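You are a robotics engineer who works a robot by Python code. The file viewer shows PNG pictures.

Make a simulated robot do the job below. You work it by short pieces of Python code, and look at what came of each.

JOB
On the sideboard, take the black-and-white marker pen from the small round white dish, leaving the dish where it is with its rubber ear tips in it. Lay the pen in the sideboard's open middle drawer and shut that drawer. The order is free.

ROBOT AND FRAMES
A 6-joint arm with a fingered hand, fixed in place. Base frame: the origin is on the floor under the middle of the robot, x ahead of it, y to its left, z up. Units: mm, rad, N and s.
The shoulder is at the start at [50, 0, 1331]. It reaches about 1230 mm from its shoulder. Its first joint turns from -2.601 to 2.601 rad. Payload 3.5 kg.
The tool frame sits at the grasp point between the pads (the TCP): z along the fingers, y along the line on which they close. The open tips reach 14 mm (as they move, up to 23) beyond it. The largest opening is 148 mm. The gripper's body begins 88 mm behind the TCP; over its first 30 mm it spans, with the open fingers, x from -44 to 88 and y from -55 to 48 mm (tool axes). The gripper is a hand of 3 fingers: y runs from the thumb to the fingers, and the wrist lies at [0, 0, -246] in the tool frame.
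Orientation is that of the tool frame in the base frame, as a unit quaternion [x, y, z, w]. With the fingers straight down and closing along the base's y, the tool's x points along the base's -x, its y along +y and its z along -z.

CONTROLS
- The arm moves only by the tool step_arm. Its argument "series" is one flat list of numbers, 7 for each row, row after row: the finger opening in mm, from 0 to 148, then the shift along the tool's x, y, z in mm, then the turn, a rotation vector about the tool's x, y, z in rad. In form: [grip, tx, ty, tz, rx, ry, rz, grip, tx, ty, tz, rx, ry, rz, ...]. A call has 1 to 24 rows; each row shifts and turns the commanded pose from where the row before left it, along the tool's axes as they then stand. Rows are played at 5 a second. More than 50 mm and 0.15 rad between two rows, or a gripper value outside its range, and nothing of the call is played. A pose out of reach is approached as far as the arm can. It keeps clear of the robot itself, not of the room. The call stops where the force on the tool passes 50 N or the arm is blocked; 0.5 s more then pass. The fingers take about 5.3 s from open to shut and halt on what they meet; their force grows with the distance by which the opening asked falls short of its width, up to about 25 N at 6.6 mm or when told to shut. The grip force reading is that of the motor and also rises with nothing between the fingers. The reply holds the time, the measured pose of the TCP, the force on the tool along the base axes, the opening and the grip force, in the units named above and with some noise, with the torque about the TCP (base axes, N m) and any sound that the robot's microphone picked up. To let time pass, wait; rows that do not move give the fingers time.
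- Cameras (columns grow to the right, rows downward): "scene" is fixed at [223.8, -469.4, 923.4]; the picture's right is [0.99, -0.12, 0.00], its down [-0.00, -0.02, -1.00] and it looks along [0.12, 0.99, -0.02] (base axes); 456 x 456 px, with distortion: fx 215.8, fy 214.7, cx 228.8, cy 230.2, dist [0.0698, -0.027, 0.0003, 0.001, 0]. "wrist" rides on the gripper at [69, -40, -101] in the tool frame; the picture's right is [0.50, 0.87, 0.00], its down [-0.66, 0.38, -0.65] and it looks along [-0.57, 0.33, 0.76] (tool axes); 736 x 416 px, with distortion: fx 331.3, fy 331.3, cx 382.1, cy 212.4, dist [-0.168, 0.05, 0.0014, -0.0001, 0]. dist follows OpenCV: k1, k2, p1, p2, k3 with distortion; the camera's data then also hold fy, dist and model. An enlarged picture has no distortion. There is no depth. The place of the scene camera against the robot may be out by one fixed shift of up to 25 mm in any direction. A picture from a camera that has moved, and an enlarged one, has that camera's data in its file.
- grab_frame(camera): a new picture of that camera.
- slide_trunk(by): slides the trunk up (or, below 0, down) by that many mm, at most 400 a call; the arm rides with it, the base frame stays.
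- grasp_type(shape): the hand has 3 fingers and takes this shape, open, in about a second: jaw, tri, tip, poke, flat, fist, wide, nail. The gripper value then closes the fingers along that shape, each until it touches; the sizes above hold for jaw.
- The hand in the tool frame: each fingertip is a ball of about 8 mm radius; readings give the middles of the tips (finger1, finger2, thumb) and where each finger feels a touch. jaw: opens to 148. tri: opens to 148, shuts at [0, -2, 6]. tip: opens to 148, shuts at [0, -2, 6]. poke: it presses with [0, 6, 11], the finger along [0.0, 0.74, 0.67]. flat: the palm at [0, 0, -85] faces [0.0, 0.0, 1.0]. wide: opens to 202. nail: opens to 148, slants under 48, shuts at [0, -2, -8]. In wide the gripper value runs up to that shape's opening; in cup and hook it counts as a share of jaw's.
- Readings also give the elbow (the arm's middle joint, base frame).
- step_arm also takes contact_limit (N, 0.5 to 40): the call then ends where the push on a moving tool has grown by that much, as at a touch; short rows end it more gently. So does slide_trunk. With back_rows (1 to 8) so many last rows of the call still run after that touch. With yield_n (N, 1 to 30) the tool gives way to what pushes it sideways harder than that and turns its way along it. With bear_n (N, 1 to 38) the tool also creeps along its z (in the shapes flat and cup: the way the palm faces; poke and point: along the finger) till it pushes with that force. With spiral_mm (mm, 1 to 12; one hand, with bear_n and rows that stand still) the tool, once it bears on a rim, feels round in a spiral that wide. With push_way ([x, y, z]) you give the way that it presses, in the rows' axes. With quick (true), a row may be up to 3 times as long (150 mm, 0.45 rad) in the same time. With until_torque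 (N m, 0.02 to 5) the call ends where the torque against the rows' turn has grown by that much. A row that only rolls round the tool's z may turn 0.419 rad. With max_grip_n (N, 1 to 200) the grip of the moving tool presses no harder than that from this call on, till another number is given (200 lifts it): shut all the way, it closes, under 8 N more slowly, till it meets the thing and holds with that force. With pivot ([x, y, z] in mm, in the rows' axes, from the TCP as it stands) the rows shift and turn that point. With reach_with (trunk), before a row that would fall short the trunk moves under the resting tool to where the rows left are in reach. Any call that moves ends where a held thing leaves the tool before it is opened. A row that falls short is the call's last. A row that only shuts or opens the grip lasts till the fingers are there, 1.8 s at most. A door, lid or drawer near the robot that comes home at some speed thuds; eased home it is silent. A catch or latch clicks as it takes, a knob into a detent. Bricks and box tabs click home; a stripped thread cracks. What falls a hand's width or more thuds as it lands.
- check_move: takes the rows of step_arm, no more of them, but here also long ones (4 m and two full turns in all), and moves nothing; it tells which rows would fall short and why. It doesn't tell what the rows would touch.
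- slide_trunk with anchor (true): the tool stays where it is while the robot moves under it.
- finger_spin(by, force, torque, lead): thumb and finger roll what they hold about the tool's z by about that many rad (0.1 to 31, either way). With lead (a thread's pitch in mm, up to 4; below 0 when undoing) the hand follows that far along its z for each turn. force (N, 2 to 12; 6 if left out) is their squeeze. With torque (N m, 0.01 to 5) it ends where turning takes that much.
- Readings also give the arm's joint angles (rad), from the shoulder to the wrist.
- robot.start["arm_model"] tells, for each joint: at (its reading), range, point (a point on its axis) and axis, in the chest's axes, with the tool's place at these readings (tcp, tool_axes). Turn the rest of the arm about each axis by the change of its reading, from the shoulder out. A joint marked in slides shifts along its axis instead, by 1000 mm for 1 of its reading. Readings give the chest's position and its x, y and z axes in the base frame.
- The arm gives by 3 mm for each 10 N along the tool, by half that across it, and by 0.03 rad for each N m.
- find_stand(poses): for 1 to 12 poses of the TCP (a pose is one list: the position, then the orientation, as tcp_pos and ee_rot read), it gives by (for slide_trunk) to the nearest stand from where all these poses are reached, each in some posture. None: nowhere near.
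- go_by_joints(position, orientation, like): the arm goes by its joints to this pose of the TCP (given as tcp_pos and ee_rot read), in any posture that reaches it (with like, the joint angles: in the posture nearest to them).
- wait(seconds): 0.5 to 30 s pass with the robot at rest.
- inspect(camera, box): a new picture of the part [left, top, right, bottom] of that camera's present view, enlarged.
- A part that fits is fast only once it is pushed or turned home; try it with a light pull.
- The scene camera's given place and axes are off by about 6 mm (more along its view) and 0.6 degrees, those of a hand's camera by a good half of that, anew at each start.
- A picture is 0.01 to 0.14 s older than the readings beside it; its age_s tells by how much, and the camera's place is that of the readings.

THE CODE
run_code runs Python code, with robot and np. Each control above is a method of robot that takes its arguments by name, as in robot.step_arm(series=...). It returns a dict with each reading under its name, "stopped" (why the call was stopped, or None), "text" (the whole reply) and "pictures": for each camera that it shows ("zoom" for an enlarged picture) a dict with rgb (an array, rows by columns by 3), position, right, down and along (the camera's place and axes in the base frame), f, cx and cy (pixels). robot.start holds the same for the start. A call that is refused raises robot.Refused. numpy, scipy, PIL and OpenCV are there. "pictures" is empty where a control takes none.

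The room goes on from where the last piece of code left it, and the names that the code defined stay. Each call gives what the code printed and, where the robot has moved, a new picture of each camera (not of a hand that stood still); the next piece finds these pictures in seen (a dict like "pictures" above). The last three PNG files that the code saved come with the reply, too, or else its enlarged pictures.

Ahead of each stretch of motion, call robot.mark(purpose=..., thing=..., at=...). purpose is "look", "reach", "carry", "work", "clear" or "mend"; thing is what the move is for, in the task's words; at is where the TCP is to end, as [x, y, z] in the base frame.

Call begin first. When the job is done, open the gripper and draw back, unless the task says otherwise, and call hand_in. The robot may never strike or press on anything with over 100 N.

Request:
begin()

```text
The code runs in /workdir/runs/start0.
time: 0.0
tcp_pos: [-185.1, 639.2, 1085.1]
ee_rot: [-0.001, 1.0, -0.001, 0.0]
wrist_force: [0.2, 0.2, 0.1]
torque: [0.0, -0.01, 0.02]
gripper_width: 148.0
gripper_force: 0.0
shape: jaw
fingertips: [[71.3, 40.6, 6.5], [-70.7, 41.0, 5.9], [0.5, -82.4, 6.3]]
joint angles: [-1.923, 0.0, 0.133, 0.108, 0.0, -1.571, 0.353]
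elbow: [-148.8, 544.7, 1331.4]
trunk travel left (down, up): [-846.0, 124.0]
chest position: [-0.1, 0.9, 1331.0]
chest axes: [[1.0, 0.0, 0.0001], [0.0, 1.0, -0.0002], [-0.0001, 0.0002, 1.0]]
at 0 s; pictures: scene, wrist
```

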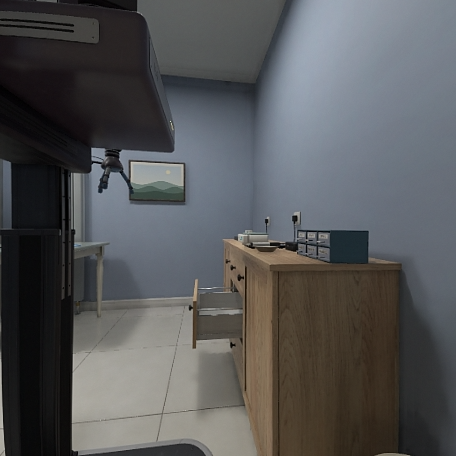

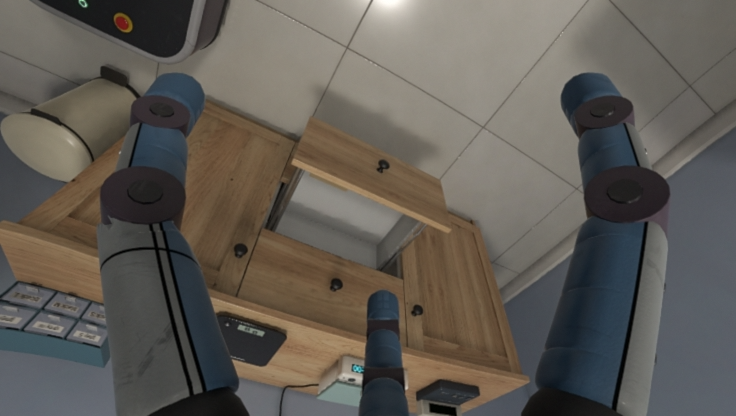

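```python
import json
from PIL import Image
s=robot.start
for k,v in s.items():
    if k not in('pictures','text'): print(k,v)
for c,p in s['pictures'].items():
    print(c,{k:v for k,v in p.items() if k!='rgb'})
z=robot.inspect(camera='scene',box=[215,205,315,285])
Image.fromarray(z['pictures']['zoom']['rgb']).save('a.png')
print({k:v for k,v in z['pictures']['zoom'].items() if k!='rgb'})
z2=robot.inspect(camera='scene',box=[170,220,320,370])
Image.fromarray(z2['pictures']['zoom']['rgb']).save('b.png')
z3=robot.inspect(camera='wrist',box=[200,100,560,416])
Image.fromarray(z3['pictures']['zoom']['rgb']).save('c.png')
```

```text
stopped None
time 0.0
tcp_pos [-185.1, 639.2, 1085.1]
ee_rot [-0.001, 1.0, -0.001, 0.0]
wrist_force [0.2, 0.2, 0.1]
torque [0.0, -0.01, 0.02]
gripper_width 148.0
gripper_force 0.0
shape jaw
fingertips [[71.3, 40.6, 6.5], [-70.7, 41.0, 5.9], [0.5, -82.4, 6.3]]
joint angles [-1.923, 0.0, 0.133, 0.108, 0.0, -1.571, 0.353]
elbow [-148.8, 544.7, 1331.4]
trunk travel left (down, up) [-846.0, 124.0]
chest position [-0.1, 0.9, 1331.0]
chest axes [[1.0, 0.0, 0.0001], [0.0, 1.0, -0.0002], [-0.0001, 0.0002, 1.0]]
arm_model {'at': [-1.92318, 0.0, 0.13299, 0.10734, 0.0007, -1.57027, 0.35221], 'range': [[-2.56563, 2.56563], [0.0, 0.0], [0.0, 0.27925], [0.0, 0.27925], [-2.86234, 2.86234], [-2.00713, 2.00713], [-3.00197, 3.00197]], 'point': [[50.1, -0.2, -109.9], [50.1, -0.2, 0.1], [-106.3, 425.0, 0.2], [-150.2, 544.5, 0.2], [-150.2, 544.5, 0.2], [-184.8, 638.4, 0.2], [-184.8, 638.4, -64.8]], 'axis': [[-0.0001, 0.0002, -1.0], [0.0, 0.0, 0.0], [-0.3452, 0.9385, 0.0002], [-0.3452, 0.9385, 0.0002], [-0.3452, 0.9385, 0.0002], [0.9385, 0.3452, -0.0007], [-0.001, 0.0004, -1.0]], 'slides': [False, False, True, True, False, False, False], 'tcp': [-185.0, 638.5, -245.5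], 'tool_axes': [[-1.0, -0.0002, 0.001], [-0.0002, 1.0, 0.0004], [-0.001, 0.0004, -1.0]]}
scene {'position': array([ 223.8, -469.4,  923.4]), 'right': array([ 0.9922, -0.1249,  0.    ]), 'down': array([-0.0023, -0.0182, -0.9998]), 'along': array([ 0.1249,  0.992 , -0.0183]), 'f': 215.8, 'cx': 228.8, 'cy': 230.2, 'fy': 214.7, 'dist': array([ 0.0698, -0.027 ,  0.0003,  0.001 ,  0.    ]), 'model': 'radial', 'age_s': 0.036}
wrist {'position': array([-254.6,  599.2, 1186. ]), 'right': array([-5.00e-01,  8.66e-01,  7.00e-04]), 'down': array([0.6563, 0.3784, 0.6528]), 'along': array([ 0.5651,  0.3267, -0.7575]), 'f': 331.3, 'cx': 382.1, 'cy': 212.4, 'fy': 331.3, 'dist': array([-1.68e-01,  5.00e-02,  1.40e-03, -1.00e-04,  0.00e+00]), 'model': 'radial', 'age_s': 0.051}
{'position': array([ 223.8, -469.4,  923.4]), 'right': array([ 0.9922, -0.1249,  0.    ]), 'down': array([-0.0023, -0.0182, -0.9998]), 'along': array([ 0.1249,  0.992 , -0.0183]), 'f': 993.6, 'cx': 63.6, 'cy': 160.0, 'age_s': 0.036}
at 0 s; pictures: a.png, b.png, c.png
```

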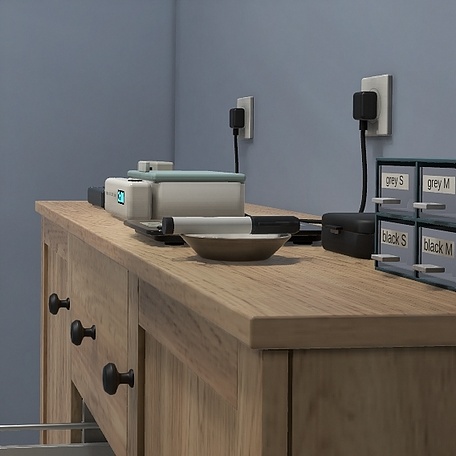

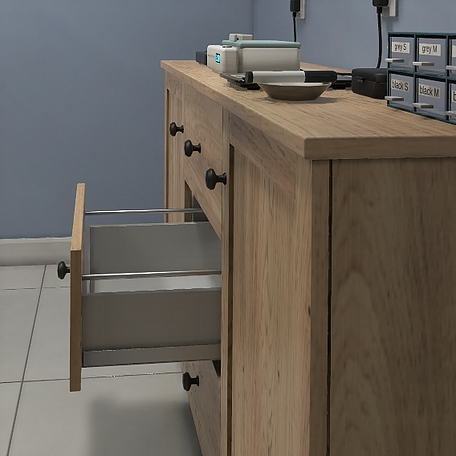

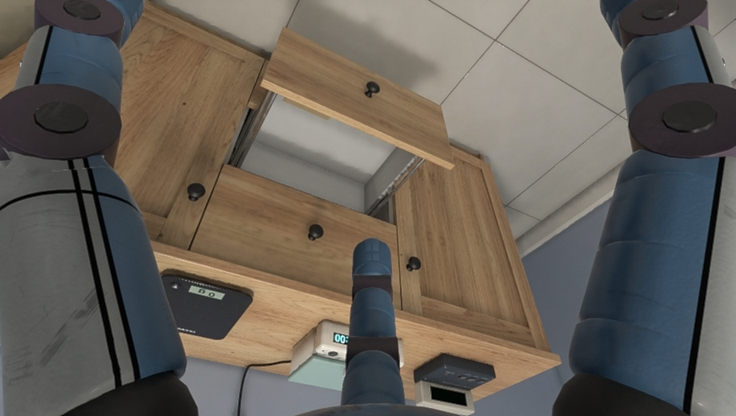

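```python
import cv2
from scipy.spatial.transform import Rotation as Rot
def ray(p,u,v):
    if 'dist' in p and p.get('dist') is not None:
        K=np.array([[p['f'],0,p['cx']],[0,p.get('fy',p['f']),p['cy']],[0,0,1]])
        x,y=cv2.undistortPointsIter(np.array([[[u,v]]],float),K,np.array(p['dist'],float),None,None,(3,100,1e-9))[0,0]
    else:
        x=(u-p['cx'])/p['f'];y=(v-p['cy'])/p.get('fy',p['f'])
    d=x*np.array(p['right'])+y*np.array(p['down'])+np.array(p['along'])
    return np.array(p['position'],float),d/np.linalg.norm(d)
def tri(*rs):
    A=np.zeros((3,3));b=np.zeros(3)
    for o,d in rs:
        M=np.eye(3)-np.outer(d,d);A+=M;b+=M@o
    X=np.linalg.solve(A,b)
    return X.round(1),[round(float(np.linalg.norm(np.cross(X-o,d))),1) for o,d in rs]
def onz(p,u,v,z):
    o,d=ray(p,u,v);return (o+d*(z-o[2])/d[2]).round(1)
def proj(p,X):
    q=np.array(X,float)-p['position'];c=np.array([q@p['right'],q@p['down'],q@p['along']])
    K=np.array([[p['f'],0,p['cx']],[0,p.get('fy',p['f']),p['cy']],[0,0,1]])
    return cv2.projectPoints(c.reshape(1,3),np.zeros(3),np.zeros(3),K,np.array(p.get('dist',np.zeros(5)),float))[0].ravel().round(1)
A=z['pictures']['zoom'];B=z2['pictures']['zoom'];C=z3['pictures']['zoom']
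W0=s['pictures']['wrist'];S0=s['pictures']['scene']
print('drawer knob',tri(ray(B,62,270),ray(C,372,88)))
print('top knob',tri(ray(B,189,148),ray(C,316,231)))
print('near door knob',tri(ray(B,211,179),ray(C,196,190)))
print('far door knob',tri(ray(B,173,129),ray(C,414,263)))
print('front near top',tri(ray(B,71,250),ray(C,262,83)))
print('front far top',tri(ray(B,78,184),ray(C,453,165)))
print('front near bottom',tri(ray(B,70,391),ray(C,283,28)))
print('top far corner',tri(ray(B,161,61),ray(C,560,362)))
print('top near corner',tri(ray(B,305,139),ray(W0,0,225)))
def zoom(cam,box,name):
    p=robot.inspect(camera=cam,box=box)['pictures']['zoom']
    im=Image.fromarray(p['rgb']); im.save(name); return p
D=zoom('scene',[242,225,288,271],'a.png')
E=zoom('wrist',[0,250,300,416],'b.png')
F=zoom('scene',[180,275,256,351],'c.png')
```

```text
drawer knob (array([157.5, 840.8, 435.9]), [1.7, 1.7])
top knob (array([406.7, 844.7, 666.2]), [2.7, 2.7])
near door knob (array([407.1, 589.8, 664.3]), [2.6, 2.6])
far door knob (array([ 403.9, 1096.1,  664.4]), [1.9, 1.9])
front near top (array([184.7, 620.2, 551.5]), [3.3, 3.3])
front far top (array([ 181.3, 1061.8,  549.3]), [0.3, 0.3])
front near bottom (array([182.5, 619.2, 319.1]), [3.1, 3.1])
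top far corner (array([ 416.4, 1523.7,  799.9]), [3.2, 3.2])
top near corner (array([424.3, 161.2, 801. ]), [7.1, 7.1])
at 0 s; pictures: a.png, b.png, c.png
```

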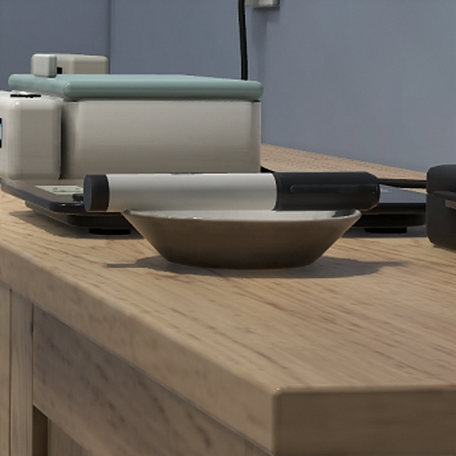

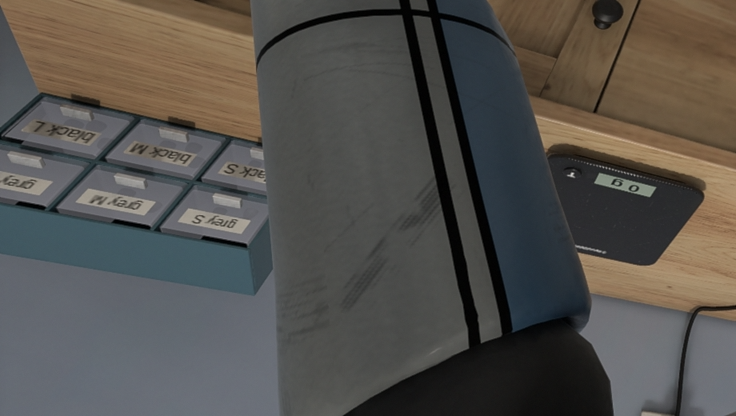

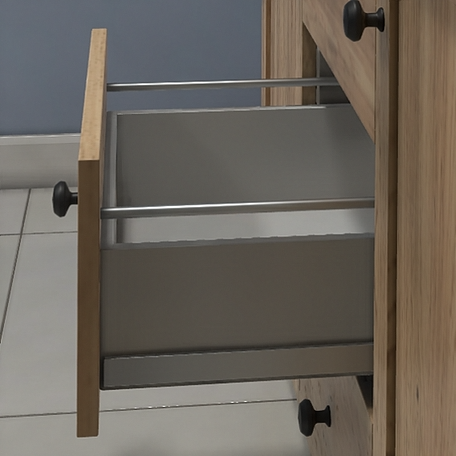

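```python
for zt in (795,800,805):
    print(zt,'dish bottom front',onz(D,243,269,zt),'L',onz(D,165,260,zt),'R',onz(D,318,261,zt), 'corner',onz(D,277,390,zt))
def ony(p,u,v,y):
    o,d=ray(p,u,v);return (o+d*(y-o[1])/d[1]).round(1)
for y in (450,480,510):
    print(y,'rimL',ony(D,122,212,y),'rimR',ony(D,361,212,y),'pen L top',ony(D,92,174,y),'pen L bot',ony(D,92,211,y),'pen R top',ony(D,372,172,y),'bot',ony(D,372,209,y))
print('scale',onz(E,545,150,815),onz(E,705,192,815),onz(E,655,266,815))
print('box',onz(E,42,93,800),onz(E,262,143,800))
print('box scene',onz(A,375,268,800), 'case',onz(A,322,250,800),onz(A,370,259,800))
```

```text
795 dish bottom front [541.2 564.5 795. ] L [512.6 607.2 795. ] R [589.8 593.  795. ] corner [450.8 230.9 795. ]
800 dish bottom front [528.8 524.2 800. ] L [501.3 565.3 800. ] R [575.6 551.6 800. ] corner [442.  203.6 800. ]
805 dish bottom front [516.5 483.9 805. ] L [490.1 523.3 805. ] R [561.3 510.2 805. ] corner [433.2 176.4 805. ]
450 rimL [450.9 450.  835.3] rimR [560.5 450.  834. ] pen L top [437.3 450.  852.2] pen L bot [437.3 450.  835.9] pen R top [565.5 450.  851.9] bot [565.6 450.  835.3]
480 rimL [458.3 480.  832.4] rimR [571.4 480.  831.1] pen L top [444.3 480.  849.9] pen L bot [444.3 480.  833. ] pen R top [576.6 480.  849.6] bot [576.7 480.  832.4]
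510 rimL [465.7 510.  829.5] rimR [582.4 510.  828.2] pen L top [451.2 510.  847.6] pen L bot [451.3 510.  830.2] pen R top [587.8 510.  847.2] bot [587.9 510.  829.5]
scale [451.5 589.9 815. ] [451.4 756.4 815. ] [659.9 763.  815. ]
box [615.  157.6 800. ] [611.6 334.6 800. ]
box scene [647.2 454.7 800. ] case [657.6 616.4 800. ] [674.5 526.5 800. ]
at 0 s; pictures: none, as the robot has not moved
```

```python
from scipy.spatial.transform import Slerp
last=robot.start
def pose(r=None):
    r=r or last
    return np.array(r['tcp_pos'],float),Rot.from_quat(r['ee_rot'])
def rows_from(poses,p0,R0):
    out=[]
    for g,p,R in poses:
        out+= [float(g)]+list(R0.inv().apply(p-p0))+list((R0.inv()*R).as_rotvec())
        p0,R0=p,R
    return [float(x) for x in out]
def line(p0,R0,g0,p1,R1,g1,step=40,rstep=0.12,ease=True,n=None):
    p1=np.array(p1,float)
    d=np.linalg.norm(p1-p0);a=(R0.inv()*R1).magnitude()
    m=max(1,int(np.ceil(max(d/step,a/rstep))))
    w=np.ones(n or m)
    if ease and m>=2 and n is None: w=np.array([.35,.7]+[1]*(m-2)+[.7,.35])
    t=np.cumsum(w)/w.sum();t[-1]=1
    sl=Slerp([0,1],Rot.concatenate([R0,R1]))
    return [(g0+(g1-g0)*x,p0+(p1-p0)*x,sl(x)) for x in t]
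def show(r):
    global last
    last=r;print(r['text'])
RD=Rot.from_quat([0,1,0,0])
def Rdown(yaw): return Rot.from_euler('z',yaw)*RD
p0,R0=pose()
P=line(p0,R0,148,[510,500,950],RD,60,step=45)
print(len(P))
print(robot.check_move(series=rows_from(P,p0,R0))['text'])
P=line(p0,R0,148,[510,500,1085],RD,60,step=45)
print(robot.check_move(series=rows_from(P,p0,R0))['text'])
print(robot.find_stand(poses=[[510,500,950,0,1,0,0]])['text'])
print(robot.find_stand(poses=[[510,500,950,0,1,0,0],[510,500,845,0,1,0,0]])['text'])
print(robot.find_stand(poses=[[310,780,360,0,1,0,0]])['text'])
G=zoom('scene',[60,120,160,220],'a.png')
H=zoom('scene',[0,0,228,228],'b.png')
```

```text
19
would fall short: row 1, 2, 3, 4, 5, 6, 7, 8, 9, 10, 11, 12, 13, 14, 15, 16, 17, 18, 19 (row 1: the arm can't take that pose from this posture; short by 7.0 mm and 0.0 rad; no clear posture reaches the last pose from here; with reach_with the robot looks for a place from which the rows are in reach)
fingertips at the last pose, as now bent (base frame): [[438.0, 539.0, 944.0], [580.0, 539.0, 944.0], [509.0, 416.0, 943.0]]
would fall short: row 1, 2, 3, 4, 5, 6, 7, 8, 9, 10, 11, 12, 13, 14, 15, 16, 17, 18 (row 1: the arm would meet the robot's body; short by 5.0 mm and 0.0 rad; another posture of the arm reaches the last pose; with reach_with the robot looks for a place from which the rows are in reach)
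fingertips at the last pose, as now bent (base frame): [[439.0, 539.0, 1079.0], [581.0, 539.0, 1079.0], [510.0, 416.0, 1078.0]]
by: None
by: None
by: None
at 0 s; pictures: scene, wrist, a.png, b.png
```

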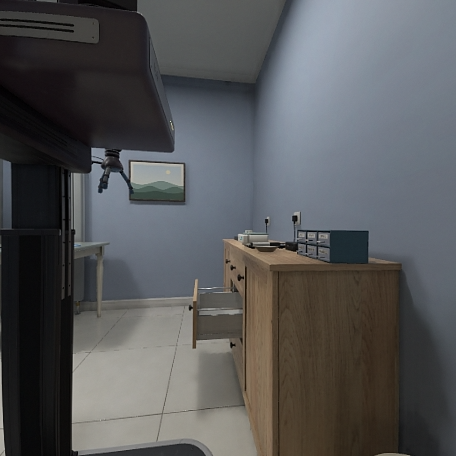

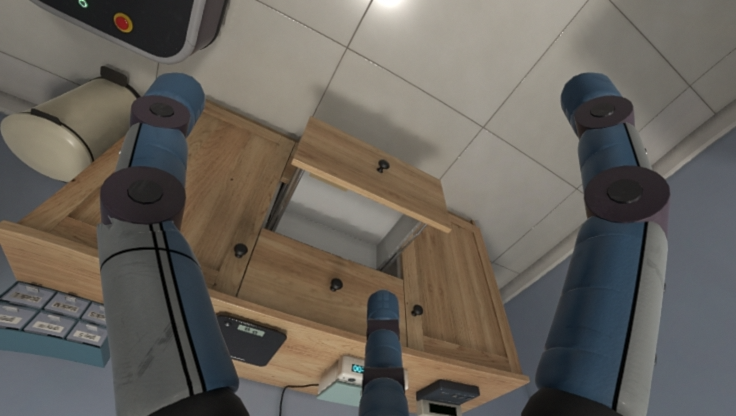

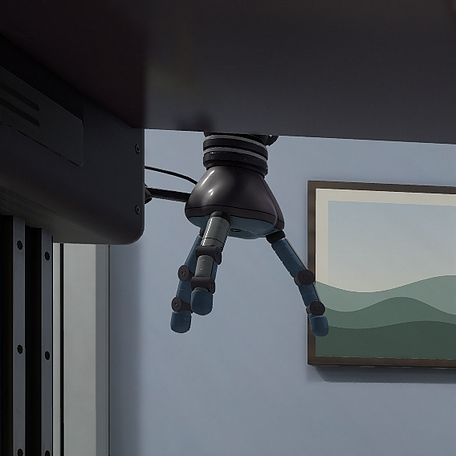

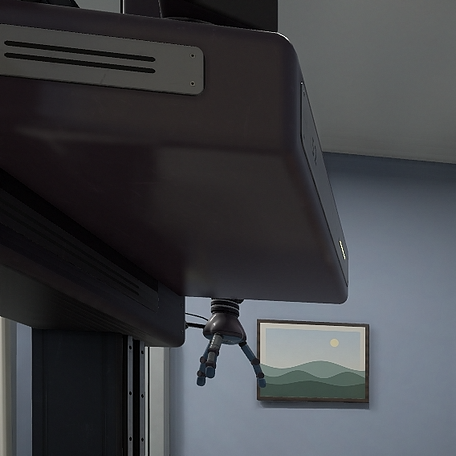

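```python
def chk(P,p0=None,R0=None):
    if p0 is None: p0,R0=pose()
    t=robot.check_move(series=rows_from(P,p0,R0))['text']
    return t.split('\n')[0]
p0,R0=pose()
for d in ([0,0,0],[20,0,0],[0,20,0],[0,-20,0],[0,0,-20],[0,0,-50],[0,0,20],[100,20,0],[300,50,0],[695,-139,0],[695,-139,-135]):
    print(d,chk([(148,p0+np.array(d),R0)]))
q=list(robot.start['ee_rot'])
for p in ([-185,639,1085],[-185,639,950],[510,500,1085],[510,500,950],[510,500,845],[310,780,360],[310,780,600]):
    print(p,robot.find_stand(poses=[p+q])['text'])
```

```text
[0, 0, 0] every row is in reach
[20, 0, 0] every row is in reach
[0, 20, 0] every row is in reach
[0, -20, 0] would fall short: row 1 (row 1: the arm would meet the robot's body; short by 16.0 mm and 0.0 rad; no clear posture reaches the last pose from here; with reach_with the robot looks for a place from which the rows are in reach)
[0, 0, -20] would fall short: row 1 (row 1: the arm can't take that pose from this posture; short by 20.0 mm and 0.0 rad; no clear posture reaches the last pose from here; with reach_with the robot looks for a place from which the rows are in reach)
[0, 0, -50] would fall short: row 1 (row 1: the arm can't take that pose from this posture; short by 49.0 mm and 0.0 rad; the last pose is in reach with the trunk moved by -50.0 mm; with reach_with the robot looks for a place from which the rows are in reach)
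[0, 0, 20] would fall short: row 1 (row 1: the arm can't take that pose from this posture; short by 20.0 mm and 0.0 rad; no clear posture reaches the last pose from here; with reach_with the robot looks for a place from which the rows are in reach)
[100, 20, 0] every row is in reach
[300, 50, 0] every row is in reach
[695, -139, 0] would fall short: row 1 (row 1: the arm would meet the robot's body; short by 699.0 mm and 0.0 rad; another posture of the arm reaches the last pose; with reach_with the robot looks for a place from which the rows are in reach)
[695, -139, -135] would fall short: row 1 (row 1: the arm would meet the robot's body; short by 714.0 mm and 0.0 rad; no clear posture reaches the last pose from here; with reach_with the robot looks for a place from which the rows are in reach)
[-185, 639, 1085] by: 0.0
[-185, 639, 950] by: None
[510, 500, 1085] by: 0.0
[510, 500, 950] by: None
[510, 500, 845] by: None
[310, 780, 360] by: None
[310, 780, 600] by: None
at 0 s; pictures: scene, wrist
```

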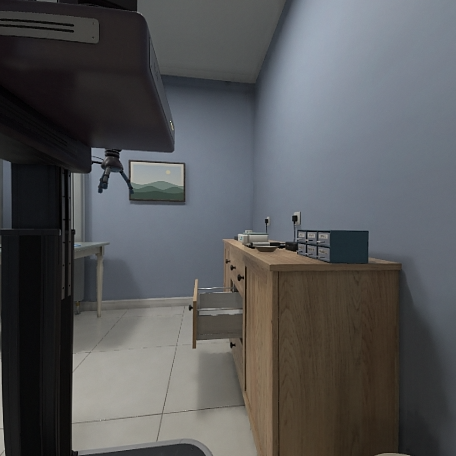

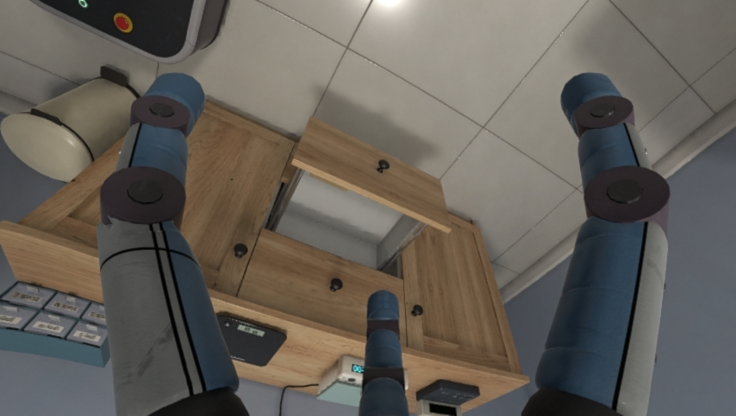

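```python
SH=np.array([50.,0.9])
def pol(p): return np.hypot(p[0]-SH[0],p[1]-SH[1]),np.arctan2(p[1]-SH[1],p[0]-SH[0])
def prof(m):
    w=np.array([.35,.7]+[1]*max(0,m-2)+[.7,.35]);t=np.cumsum(w)/w.sum();t[-1]=1;return t
def arc(p0,R0,g0,p1,R1,g1,step=45):
    r0,a0=pol(p0);r1,a1=pol(p1)
    L=np.hypot((a1-a0)*max(r0,r1),r1-r0)
    m=max(2,int(np.ceil(max(L/step,(R0.inv()*R1).magnitude()/0.13))))
    sl=Slerp([0,1],Rot.concatenate([R0,R1]));out=[]
    for x in prof(m):
        r=r0+(r1-r0)*x;a=a0+(a1-a0)*x
        out.append((g0+(g1-g0)*x,np.array([SH[0]+r*np.cos(a),SH[1]+r*np.sin(a),p0[2]+(p1[2]-p0[2])*x]),sl(x)))
    return out
zz=p0[2]
for tgt in ([510,500],[520,520],[530,540],[500,480],[480,460],[450,430]):
    P=arc(p0,R0,148,np.array(tgt+[zz]),RD,60)
    print(tgt,round(pol(tgt)[0]),len(P),chk(P), robot.find_stand(poses=[tgt+[zz,0,1,0,0]])['text'])
```

```text
[510, 500] 679 19 every row is in reach by: 0.0
[520, 520] 700 19 every row is in reach by: 0.0
[530, 540] 722 20 every row is in reach by: 0.0
[500, 480] 657 19 every row is in reach by: 0.0
[480, 460] 629 19 every row is in reach by: 0.0
[450, 430] 587 19 every row is in reach by: 0.0
at 0 s; pictures: scene, wrist
```

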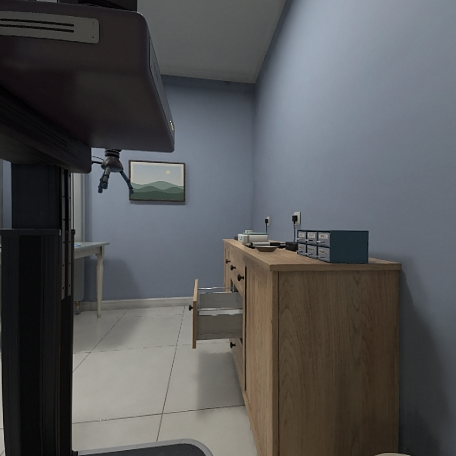

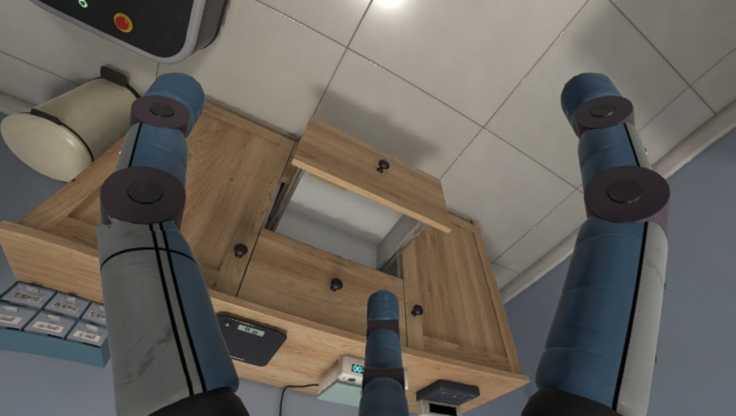

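```python
robot.mark(purpose='reach',thing='black-and-white marker pen',at=[517,505,845])
p0,R0=pose()
P=arc(p0,R0,148,np.array([517,505,p0[2]]),RD,60)
r=robot.step_arm(series=rows_from(P,p0,R0));show(r)
```

```text
time: 4.6
tcp_pos: [516.9, 503.6, 1085.0]
ee_rot: [-0.001, 1.0, -0.001, -0.001]
wrist_force: [-0.4, 0.0, 0.2]
torque: [0.01, -0.02, 0.01]
gripper_width: 57.6
gripper_force: 0.2
shape: jaw
fingertips: [[32.4, 18.7, 5.2], [-32.0, 18.7, 6.4], [0.0, -37.2, 5.8]]
joint angles: [-0.822, 0.0, 0.134, 0.113, 0.002, -1.571, -0.749]
elbow: [449.9, 431.4, 1330.5]
joints allow a turn about the tool's z of: [0.0, 0.0]
trunk travel left (down, up): [-846.0, 124.0]
chest position: [0.0, 0.8, 1331.0]
chest axes: [[1.0, 0.0, 0.0], [0.0, 1.0, -0.0001], [0.0, 0.0001, 1.0]]
at 5 s; pictures: scene, wrist
```

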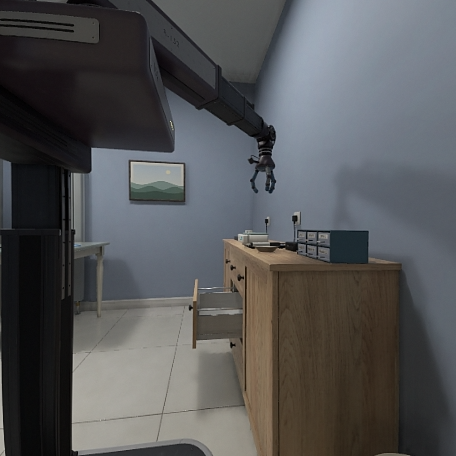

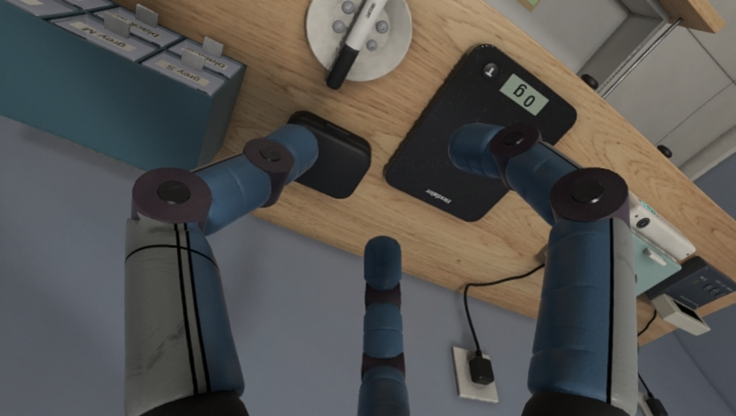

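```python
W1=seen['wrist'];S1=seen['scene']
Z1=zoom('wrist',[260,0,460,113],'a.png')
print('cap end',tri(ray(W1,334,85),ray(D,378,191)))
print(onz(W1,334,85,840),onz(W1,378,0,840))
r=robot.slide_trunk(by=-150);show(r)
W2=robot.grab_frame(camera='wrist')['pictures']['wrist']
Z2=zoom('wrist',[200,0,520,181],'b.png')
G2=zoom('scene',[225,190,301,266],'c.png')
```

```text
cap end (array([579.1, 481.6, 840.3]), [1.0, 1.0])
[578.1 481.9 840. ] [483.  481.2 840. ]
time: 6.7
tcp_pos: [517.1, 505.5, 934.9]
ee_rot: [-0.001, 1.0, -0.001, -0.001]
wrist_force: [-0.3, 0.2, 1.4]
torque: [0.02, 0.02, -0.01]
gripper_width: 57.6
gripper_force: 0.1
shape: jaw
fingertips: [[31.9, 19.1, 6.0], [-32.0, 18.7, 6.4], [0.0, -37.2, 5.8]]
joint angles: [-0.822, 0.0, 0.134, 0.113, 0.002, -1.571, -0.749]
elbow: [449.4, 430.6, 1182.2]
trunk travel left (down, up): [-696.0, 274.0]
chest position: [-0.0, 0.1, 1182.1]
chest axes: [[1.0, 0.0, 0.0], [0.0, 1.0, -0.0002], [0.0, 0.0002, 1.0]]
at 7 s; pictures: scene, wrist, a.png, b.png, c.png
```

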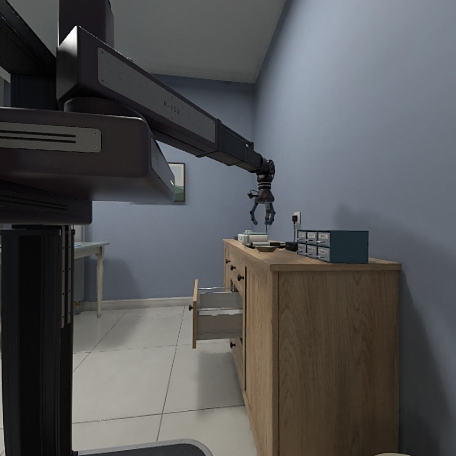

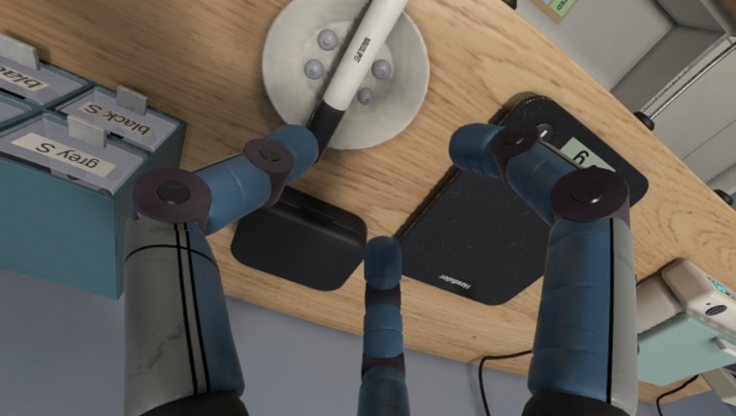

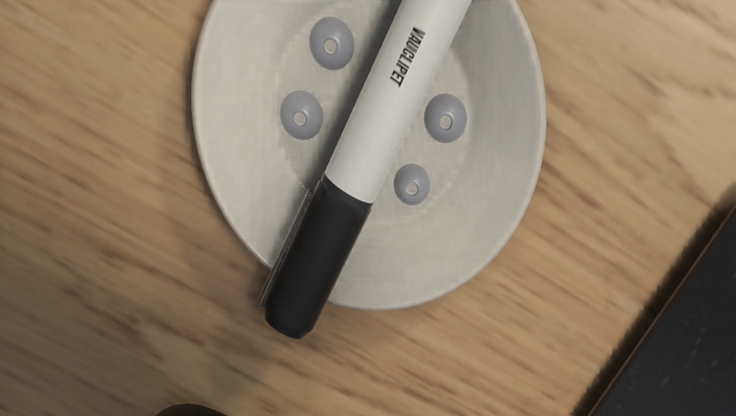

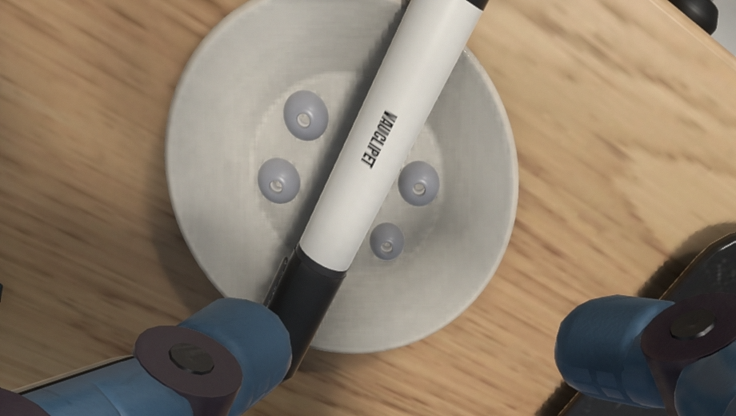

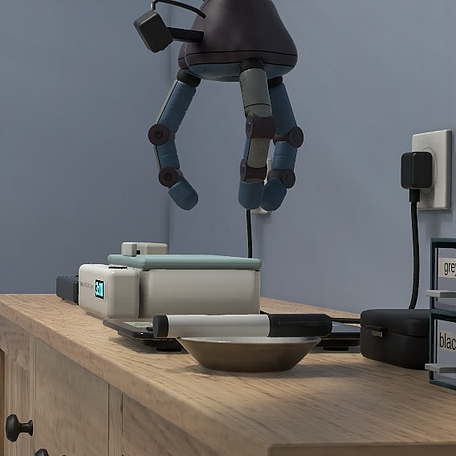

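```python
p0,R0=pose()
for t in last['fingertips']:
    X=p0+R0.apply(t);print(X.round(1),proj(G2,X),proj(W2,X),proj(Z2,X))
print('cap joint top',tri(ray(Z1,347,193),ray(Z2,322,263)),tri(ray(Z2,322,260),ray(D,275,191)),tri(ray(Z1,348,190),ray(D,275,191)))
for a,b in (((330,46),(304,120)),((300,117),(277,185)),((446,121),(420,187)),((412,188),(387,245)),((419,30),(390,112)),((395,87),(366,167))):
    print(tri(ray(Z1,*a),ray(Z2,*b)))
for zc in (838,841):
    print(zc,'edges',onz(Z2,299,246,zc),onz(Z2,347,271,zc),onz(Z2,410,2,zc),onz(Z2,482,12,zc))
    print(zc,'edges1',onz(Z1,325,175,zc),onz(Z1,374,203,zc),onz(Z1,402,1,zc),onz(Z1,470,1,zc),onz(Z1,287,333,zc))
pts=np.array([onz(Z2,u,v,831)[:2] for u,v in ((166,160),(518,190),(370,352),(245,3),(470,52),(470,305),(200,268))])
M=np.c_[2*pts,np.ones(len(pts))];c=np.linalg.lstsq(M,(pts**2).sum(1),rcond=None)[0];print('dish',c[:2],np.sqrt(c[2]+c[0]**2+c[1]**2))
print(ony(G2,156,327,482),ony(G2,332,325,482),ony(G2,240,315,482),ony(G2,240,337,482))
Image.fromarray(G2['rgb']).crop((130,140,350,380)).resize((880,960),Image.LANCZOS).save('a.png')
Z3=zoom('wrist',[480,0,736,145],'b.png')
```

```text
[485.1 524.5 928.9] [196.3 210.2] [471.1 149.6] [601.3 350.8]
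[549.  524.3 928.4] [274.8 210.9] [384.4 249.9] [424.9 553.6]
[517.2 468.3 929.2] [257.3 209.5] [297.6 148.9] [248.9 349.6]
cap joint top (array([534.5, 480.4, 840.1]), [0.4, 0.4]) (array([531.6, 479.8, 841.7]), [1.4, 1.4]) (array([532. , 481. , 841.4]), [1.3, 1.3])
(array([506.2, 459.2, 820.8]), [0.3, 0.3])
(array([527.6, 459.2, 819.9]), [0.4, 0.4])
(array([507.3, 499.3, 813.2]), [0.4, 0.4])
(array([529.4, 499.2, 812.9]), [0.5, 0.5])
(array([487.7, 479. , 839.8]), [0.6, 0.6])
(array([502.8, 479.6, 841.4]), [0.6, 0.6])
838 edges [534.2 471.9 838. ] [534.  487.9 838. ] [464.7 471.4 838. ] [457.6 487.7 838. ]
838 edges1 [533.9 472.9 838. ] [533.3 489.3 838. ] [484.2 472.4 838. ] [474.9 488.6 838. ] [583.  482.6 838. ]
841 edges [532.9 471.8 841. ] [532.7 487.6 841. ] [464.4 471.3 841. ] [457.4 487.4 841. ]
841 edges1 [533.1 472.8 841. ] [532.6 489.1 841. ] [483.9 472.4 841. ] [474.7 488.4 841. ] [581.8 482.4 841. ]
dish [517.31322032 478.12201763] 52.27578740210674
[443.1 482.  840.8] [580.9 482.  840.8] [508.2 482.  849.2] [508.3 482.  832.5]
at 7 s; pictures: a.png, b.png
```

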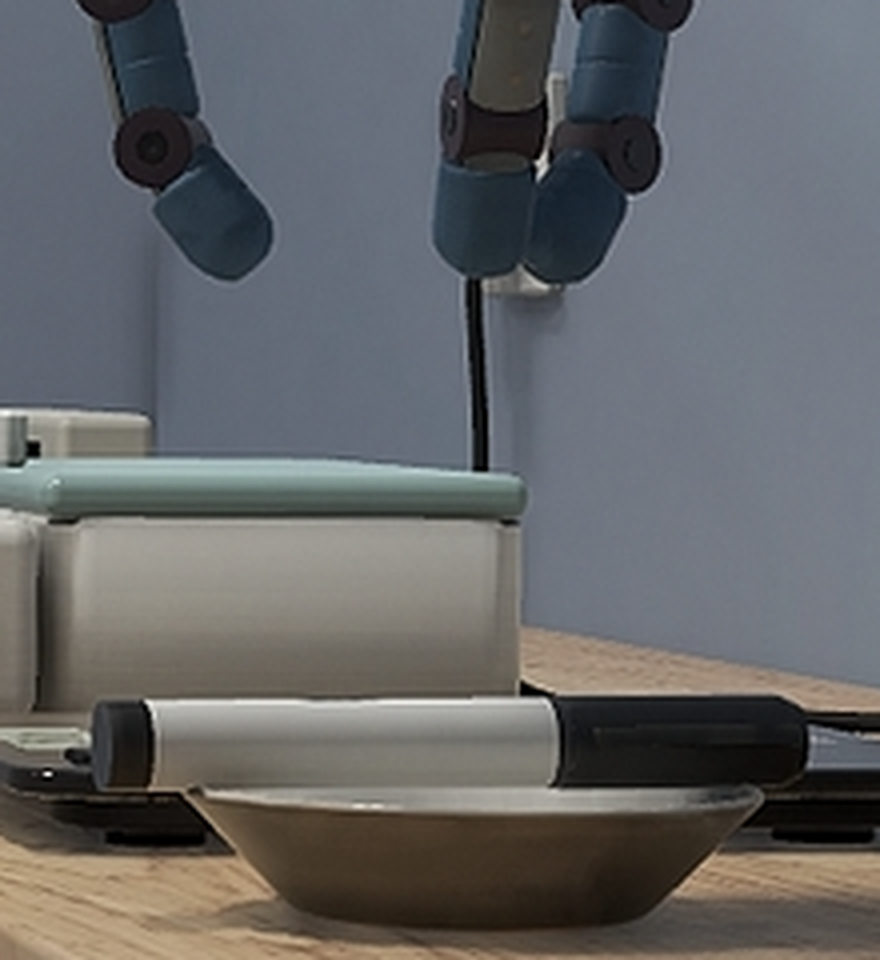

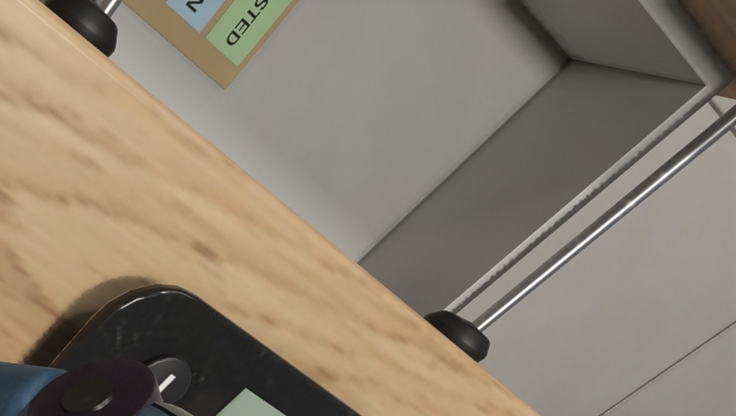

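```python
robot.mark(purpose='reach',thing='black-and-white marker pen',at=[517,486,839])
p0,R0=pose()
P=line(p0,R0,58,[517,486,p0[2]],R0,50,n=3)
r=robot.step_arm(series=rows_from(P,p0,R0));show(r)
r=robot.slide_trunk(by=839-r['tcp_pos'][2],contact_limit=4);show(r)
G3=zoom('scene',[240,215,286,261],'a.png')
Z4=zoom('wrist',[220,60,540,241],'b.png')
```

```text
time: 7.8
tcp_pos: [517.6, 484.2, 936.1]
ee_rot: [-0.001, 1.0, -0.001, 0.0]
wrist_force: [-0.4, 0.0, -0.8]
torque: [-0.02, 0.0, 0.02]
gripper_width: 50.4
gripper_force: 0.1
shape: jaw
fingertips: [[28.6, 15.7, 5.7], [-27.1, 16.3, 6.1], [0.4, -33.6, 5.5]]
joint angles: [-0.803, 0.0, 0.127, 0.106, 0.002, -1.571, -0.77]
elbow: [450.0, 410.3, 1182.6]
joints allow a turn about the tool's z of: [3.665, -2.094]
trunk travel left (down, up): [-696.0, 274.0]
chest position: [-0.0, 0.1, 1182.3]
chest axes: [[1.0, 0.0, 0.0], [0.0, 1.0, -0.0001], [0.0, 0.0001, 1.0]]
time: 14.5
tcp_pos: [518.1, 484.4, 839.0]
ee_rot: [-0.001, 1.0, -0.001, 0.0]
wrist_force: [0.1, -0.2, 0.7]
torque: [0.04, -0.02, 0.0]
gripper_width: 50.9
gripper_force: 0.1
shape: jaw
fingertips: [[27.5, 16.1, 5.8], [-29.3, 16.8, 5.8], [0.4, -33.6, 5.5]]
joint angles: [-0.801, 0.0, 0.127, 0.106, 0.0, -1.571, -0.77]
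elbow: [451.5, 412.9, 1082.2]
trunk travel left (down, up): [-599.0, 371.0]
chest position: [0.4, -0.1, 1084.3]
chest axes: [[1.0, 0.0, 0.0], [0.0, 1.0, -0.0002], [0.0, 0.0002, 1.0]]
at 14 s; pictures: scene, wrist, a.png, b.png
```

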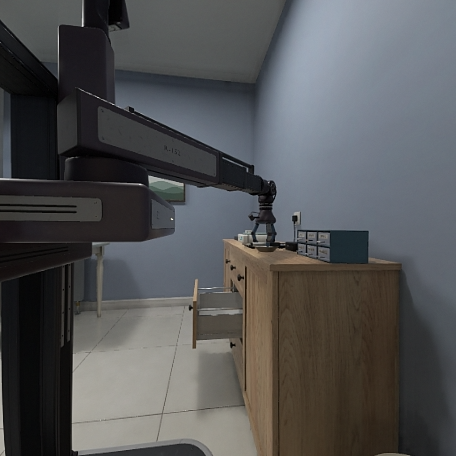

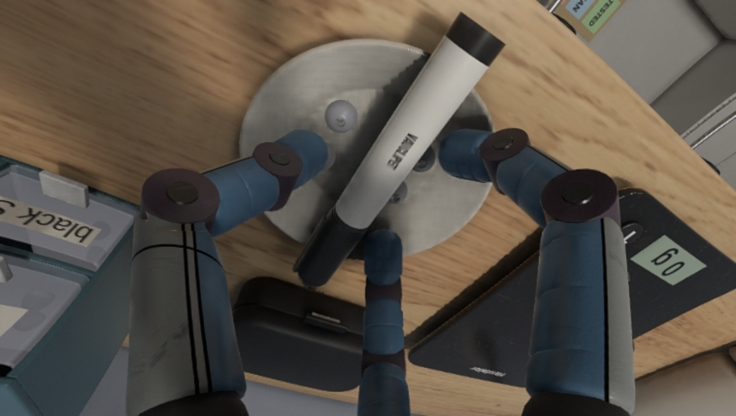

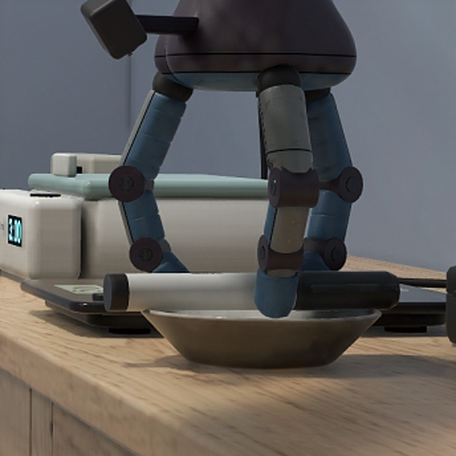

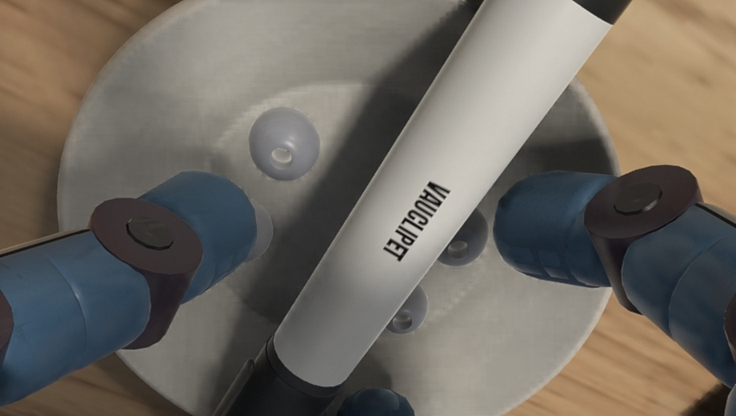

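```python
p0,R0=pose()
for t in last['fingertips']:
    X=p0+R0.apply(t);print(X.round(1),proj(G3,X),proj(Z4,X))
print('text',tri(ray(Z2,388,112),ray(Z4,440,186)),tri(ray(Z2,366,167),ray(Z4,392,258)))
for zc in (831,834,837):
    print(zc,onz(Z4,273,336,zc),onz(Z4,346,379,zc),onz(Z4,484,1,zc),onz(Z4,614,24,zc))
    print('   ',onz(Z2,299,246,zc),onz(Z2,347,271,zc),onz(Z2,410,2,zc),onz(Z2,482,12,zc))
print('pen',ony(G3,240,272,481),ony(G3,240,309,481),'thumb bottom',ony(G3,275,318,451))
print('tips',tri(ray(Z2,304,120),ray(Z4,282,155)),tri(ray(Z2,420,187),ray(Z4,457,249)))
```

```text
[490.6 500.4 833.2] [198.8 304.7] [537.6 224.7]
[547.4 501.2 833.2] [315.8 303.2] [376.3 423.6]
[517.8 450.8 833.6] [288.  313.1] [207.7 219.8]
text (array([487.1, 477.3, 846.6]), [0.4, 0.4]) (array([502.4, 478.5, 844.3]), [0.4, 0.4])
831 [537.7 471.9 831. ] [540.7 490.1 831. ] [466.5 472.  831. ] [459.6 490.2 831. ]
    [537.2 472.1 831. ] [537.  488.8 831. ] [465.2 471.6 831. ] [457.9 488.6 831. ]
834 [535.3 471.1 834. ] [538.2 488.8 834. ] [466.  471.3 834. ] [459.3 488.9 834. ]
    [535.9 472.  834. ] [535.7 488.4 834. ] [465.  471.5 834. ] [457.7 488.2 834. ]
837 [532.9 470.4 837. ] [535.7 487.5 837. ] [465.6 470.5 837. ] [459.1 487.7 837. ]
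    [534.6 471.9 837. ] [534.4 488.1 837. ] [464.8 471.4 837. ] [457.6 487.9 837. ]
pen [504.6 481.  849.8] [504.7 481.  832.8] thumb bottom [511.9 451.  831.5]
tips (array([506.4, 458.6, 821.1]), [0.4, 0.4]) (array([506.3, 497. , 821.3]), [1.2, 1.2])
at 14 s; pictures: none, as the robot has not moved
```

```python
r=robot.step_arm(series=[0,0,0,0,0,0,0]*2,max_grip_n=8);show(r)
G3=zoom('scene',[240,215,286,261],'a.png')
Z4=zoom('wrist',[220,60,540,241],'b.png')
```

```text
time: 17.0
tcp_pos: [518.3, 484.3, 838.9]
ee_rot: [-0.001, 1.0, -0.001, 0.0]
wrist_force: [0.2, 0.4, -0.1]
mean force: [-0.07, 0.0, 0.3]
torque: [-0.01, 0.01, -0.02]
gripper_width: 19.4
gripper_force: 8.2
shape: jaw
fingertips: [[6.4, 8.0, 3.7], [-9.7, 8.4, 2.6], [-0.2, -19.8, 6.7]]
touch: [[6.7, 1.7, 3.9], [-9.7, 2.1, 2.7], [0.7, -13.0, 4.1]]
joint angles: [-0.801, 0.0, 0.127, 0.106, 0.0, -1.571, -0.77]
elbow: [451.5, 412.9, 1082.2]
joints allow a turn about the tool's z of: [3.665, -2.094]
trunk travel left (down, up): [-599.0, 371.0]
chest position: [0.4, -0.1, 1084.3]
chest axes: [[1.0, 0.0, 0.0], [0.0, 1.0, -0.0001], [0.0, 0.0001, 1.0]]
at 17 s; pictures: scene, wrist, a.png, b.png
```

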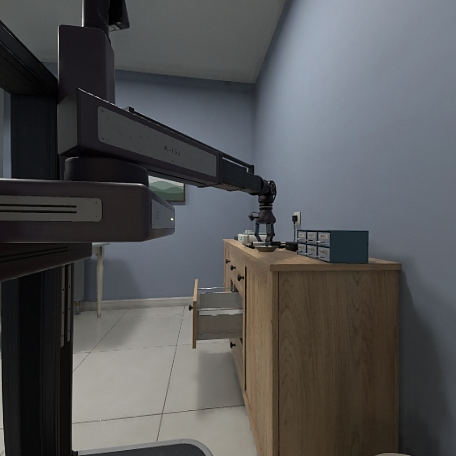

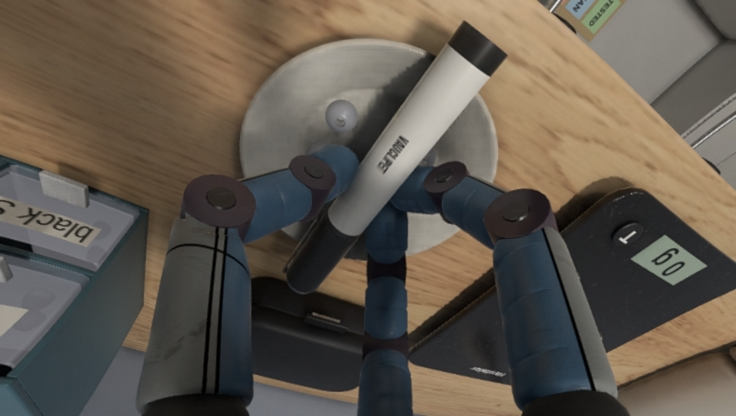

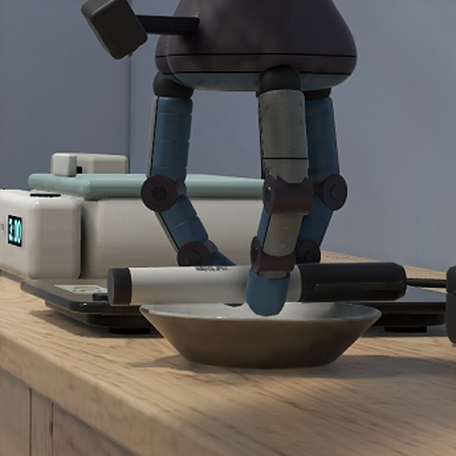

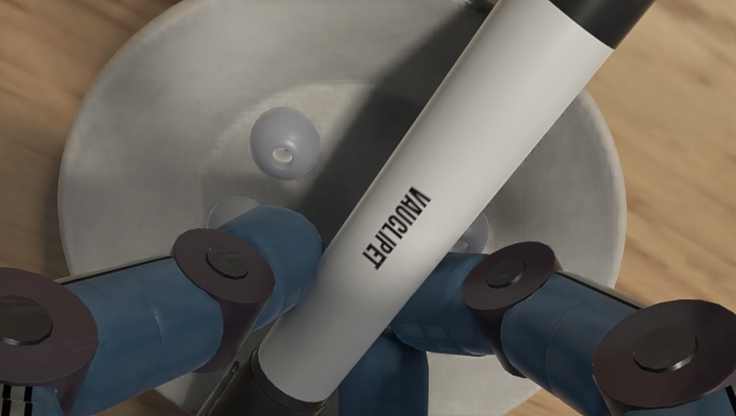

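```python
Z5=zoom('wrist',[500,0,736,133],'c.png')
robot.mark(purpose='carry',thing='black-and-white marker pen',at=[320,780,360])
r=robot.slide_trunk(by=55);show(r)
Z6=zoom('wrist',[500,0,736,133],'b.png')
Z7=zoom('wrist',[200,0,560,203],'a.png')
for zf in (335,345,355):
    print(zf,'card corner',onz(Z3,225,90,zf),'floor corner',onz(Z3,570,60,zf),onz(Z3,358,263,zf))
```

```text
time: 18.2
tcp_pos: [518.3, 483.5, 893.1]
ee_rot: [-0.001, 1.0, -0.001, -0.001]
wrist_force: [0.2, -0.2, 0.3]
torque: [-0.01, 0.0, 0.0]
gripper_width: 19.1
gripper_force: 8.3
shape: jaw
fingertips: [[5.9, 6.9, 3.7], [-10.8, 6.2, 3.5], [-0.2, -19.8, 6.7]]
touch: [[6.3, 1.4, 3.5], [-11.1, 1.3, 3.4], [0.3, -14.7, 5.8]]
joint angles: [-0.801, 0.0, 0.127, 0.106, 0.002, -1.571, -0.77]
elbow: [451.2, 412.3, 1138.8]
trunk travel left (down, up): [-654.0, 316.0]
chest position: [0.3, -0.3, 1138.1]
chest axes: [[1.0, 0.0, 0.0], [0.0, 1.0, -0.0001], [0.0, 0.0001, 1.0]]
335 card corner [363.3 825.3 335. ] floor corner [ 219.1 1035.8  335. ] [ 392.6 1036.8  335. ]
345 card corner [364.5 820.1 345. ] floor corner [ 222.4 1027.7  345. ] [ 393.4 1028.6  345. ]
355 card corner [365.7 815.  355. ] floor corner [ 225.7 1019.5  355. ] [ 394.2 1020.5  355. ]
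at 18 s; pictures: scene, wrist, c.png, b.png, a.png
```

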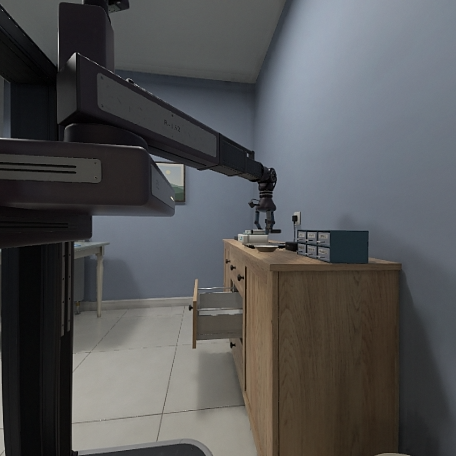

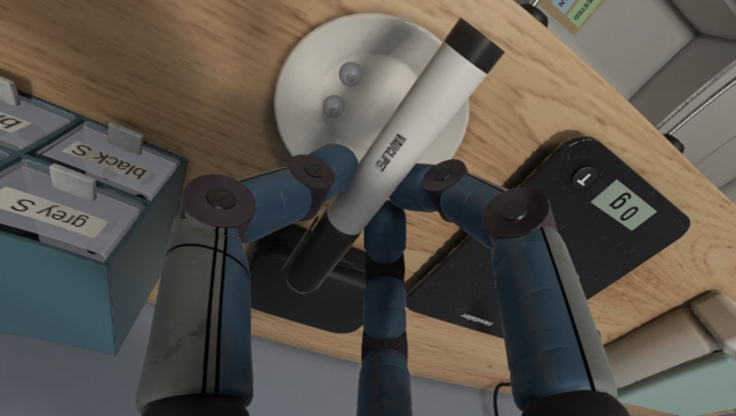

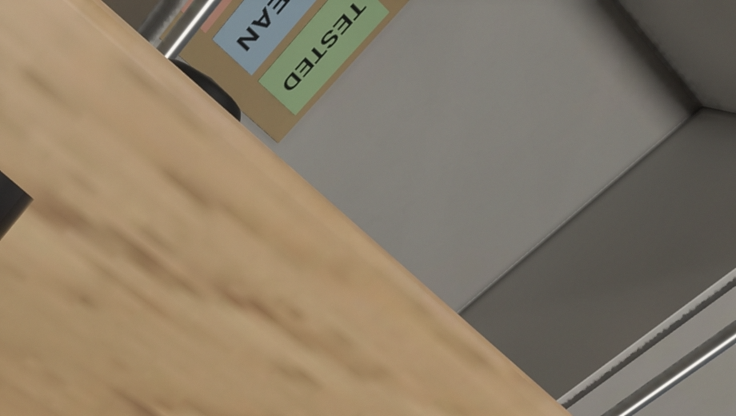

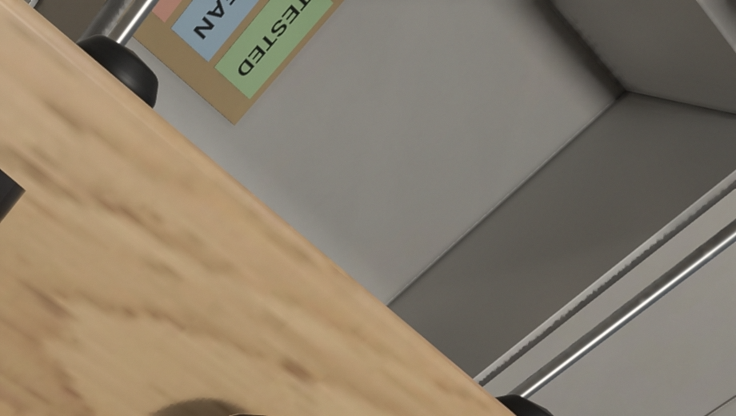

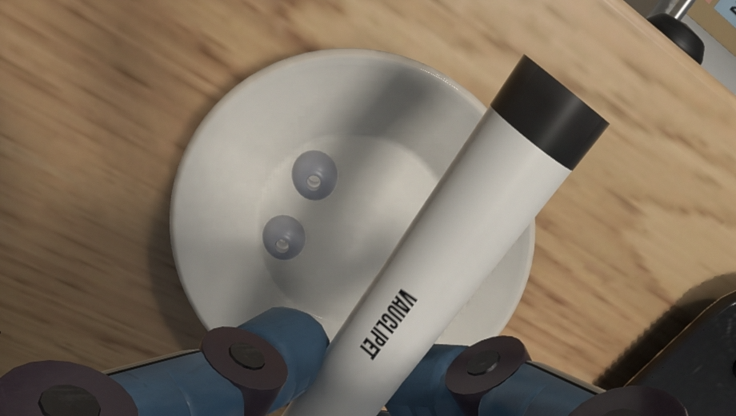

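```python
robot.mark(purpose='carry',thing='black-and-white marker pen',at=[322,905,358])
p0,R0=pose()
R1=Rdown(np.radians(25))
P=line(p0,R0,0,[322,905,p0[2]],R1,0,step=38)
c=chk(P);print(len(P),c)
if c.startswith('every'):
    r=robot.step_arm(series=rows_from(P,p0,R0));show(r)
G4=zoom('scene',[150,130,270,250],'a.png')
Z8=zoom('wrist',[100,0,636,303],'b.png')
```

```text
15 would fall short: row 14 (row 14: the arm can't take that pose from this posture; short by 12.0 mm and 0.017 rad; no clear posture reaches the last pose from here; with reach_with the robot looks for a place from which the rows are in reach)
at 18 s; pictures: scene, wrist, a.png, b.png
```

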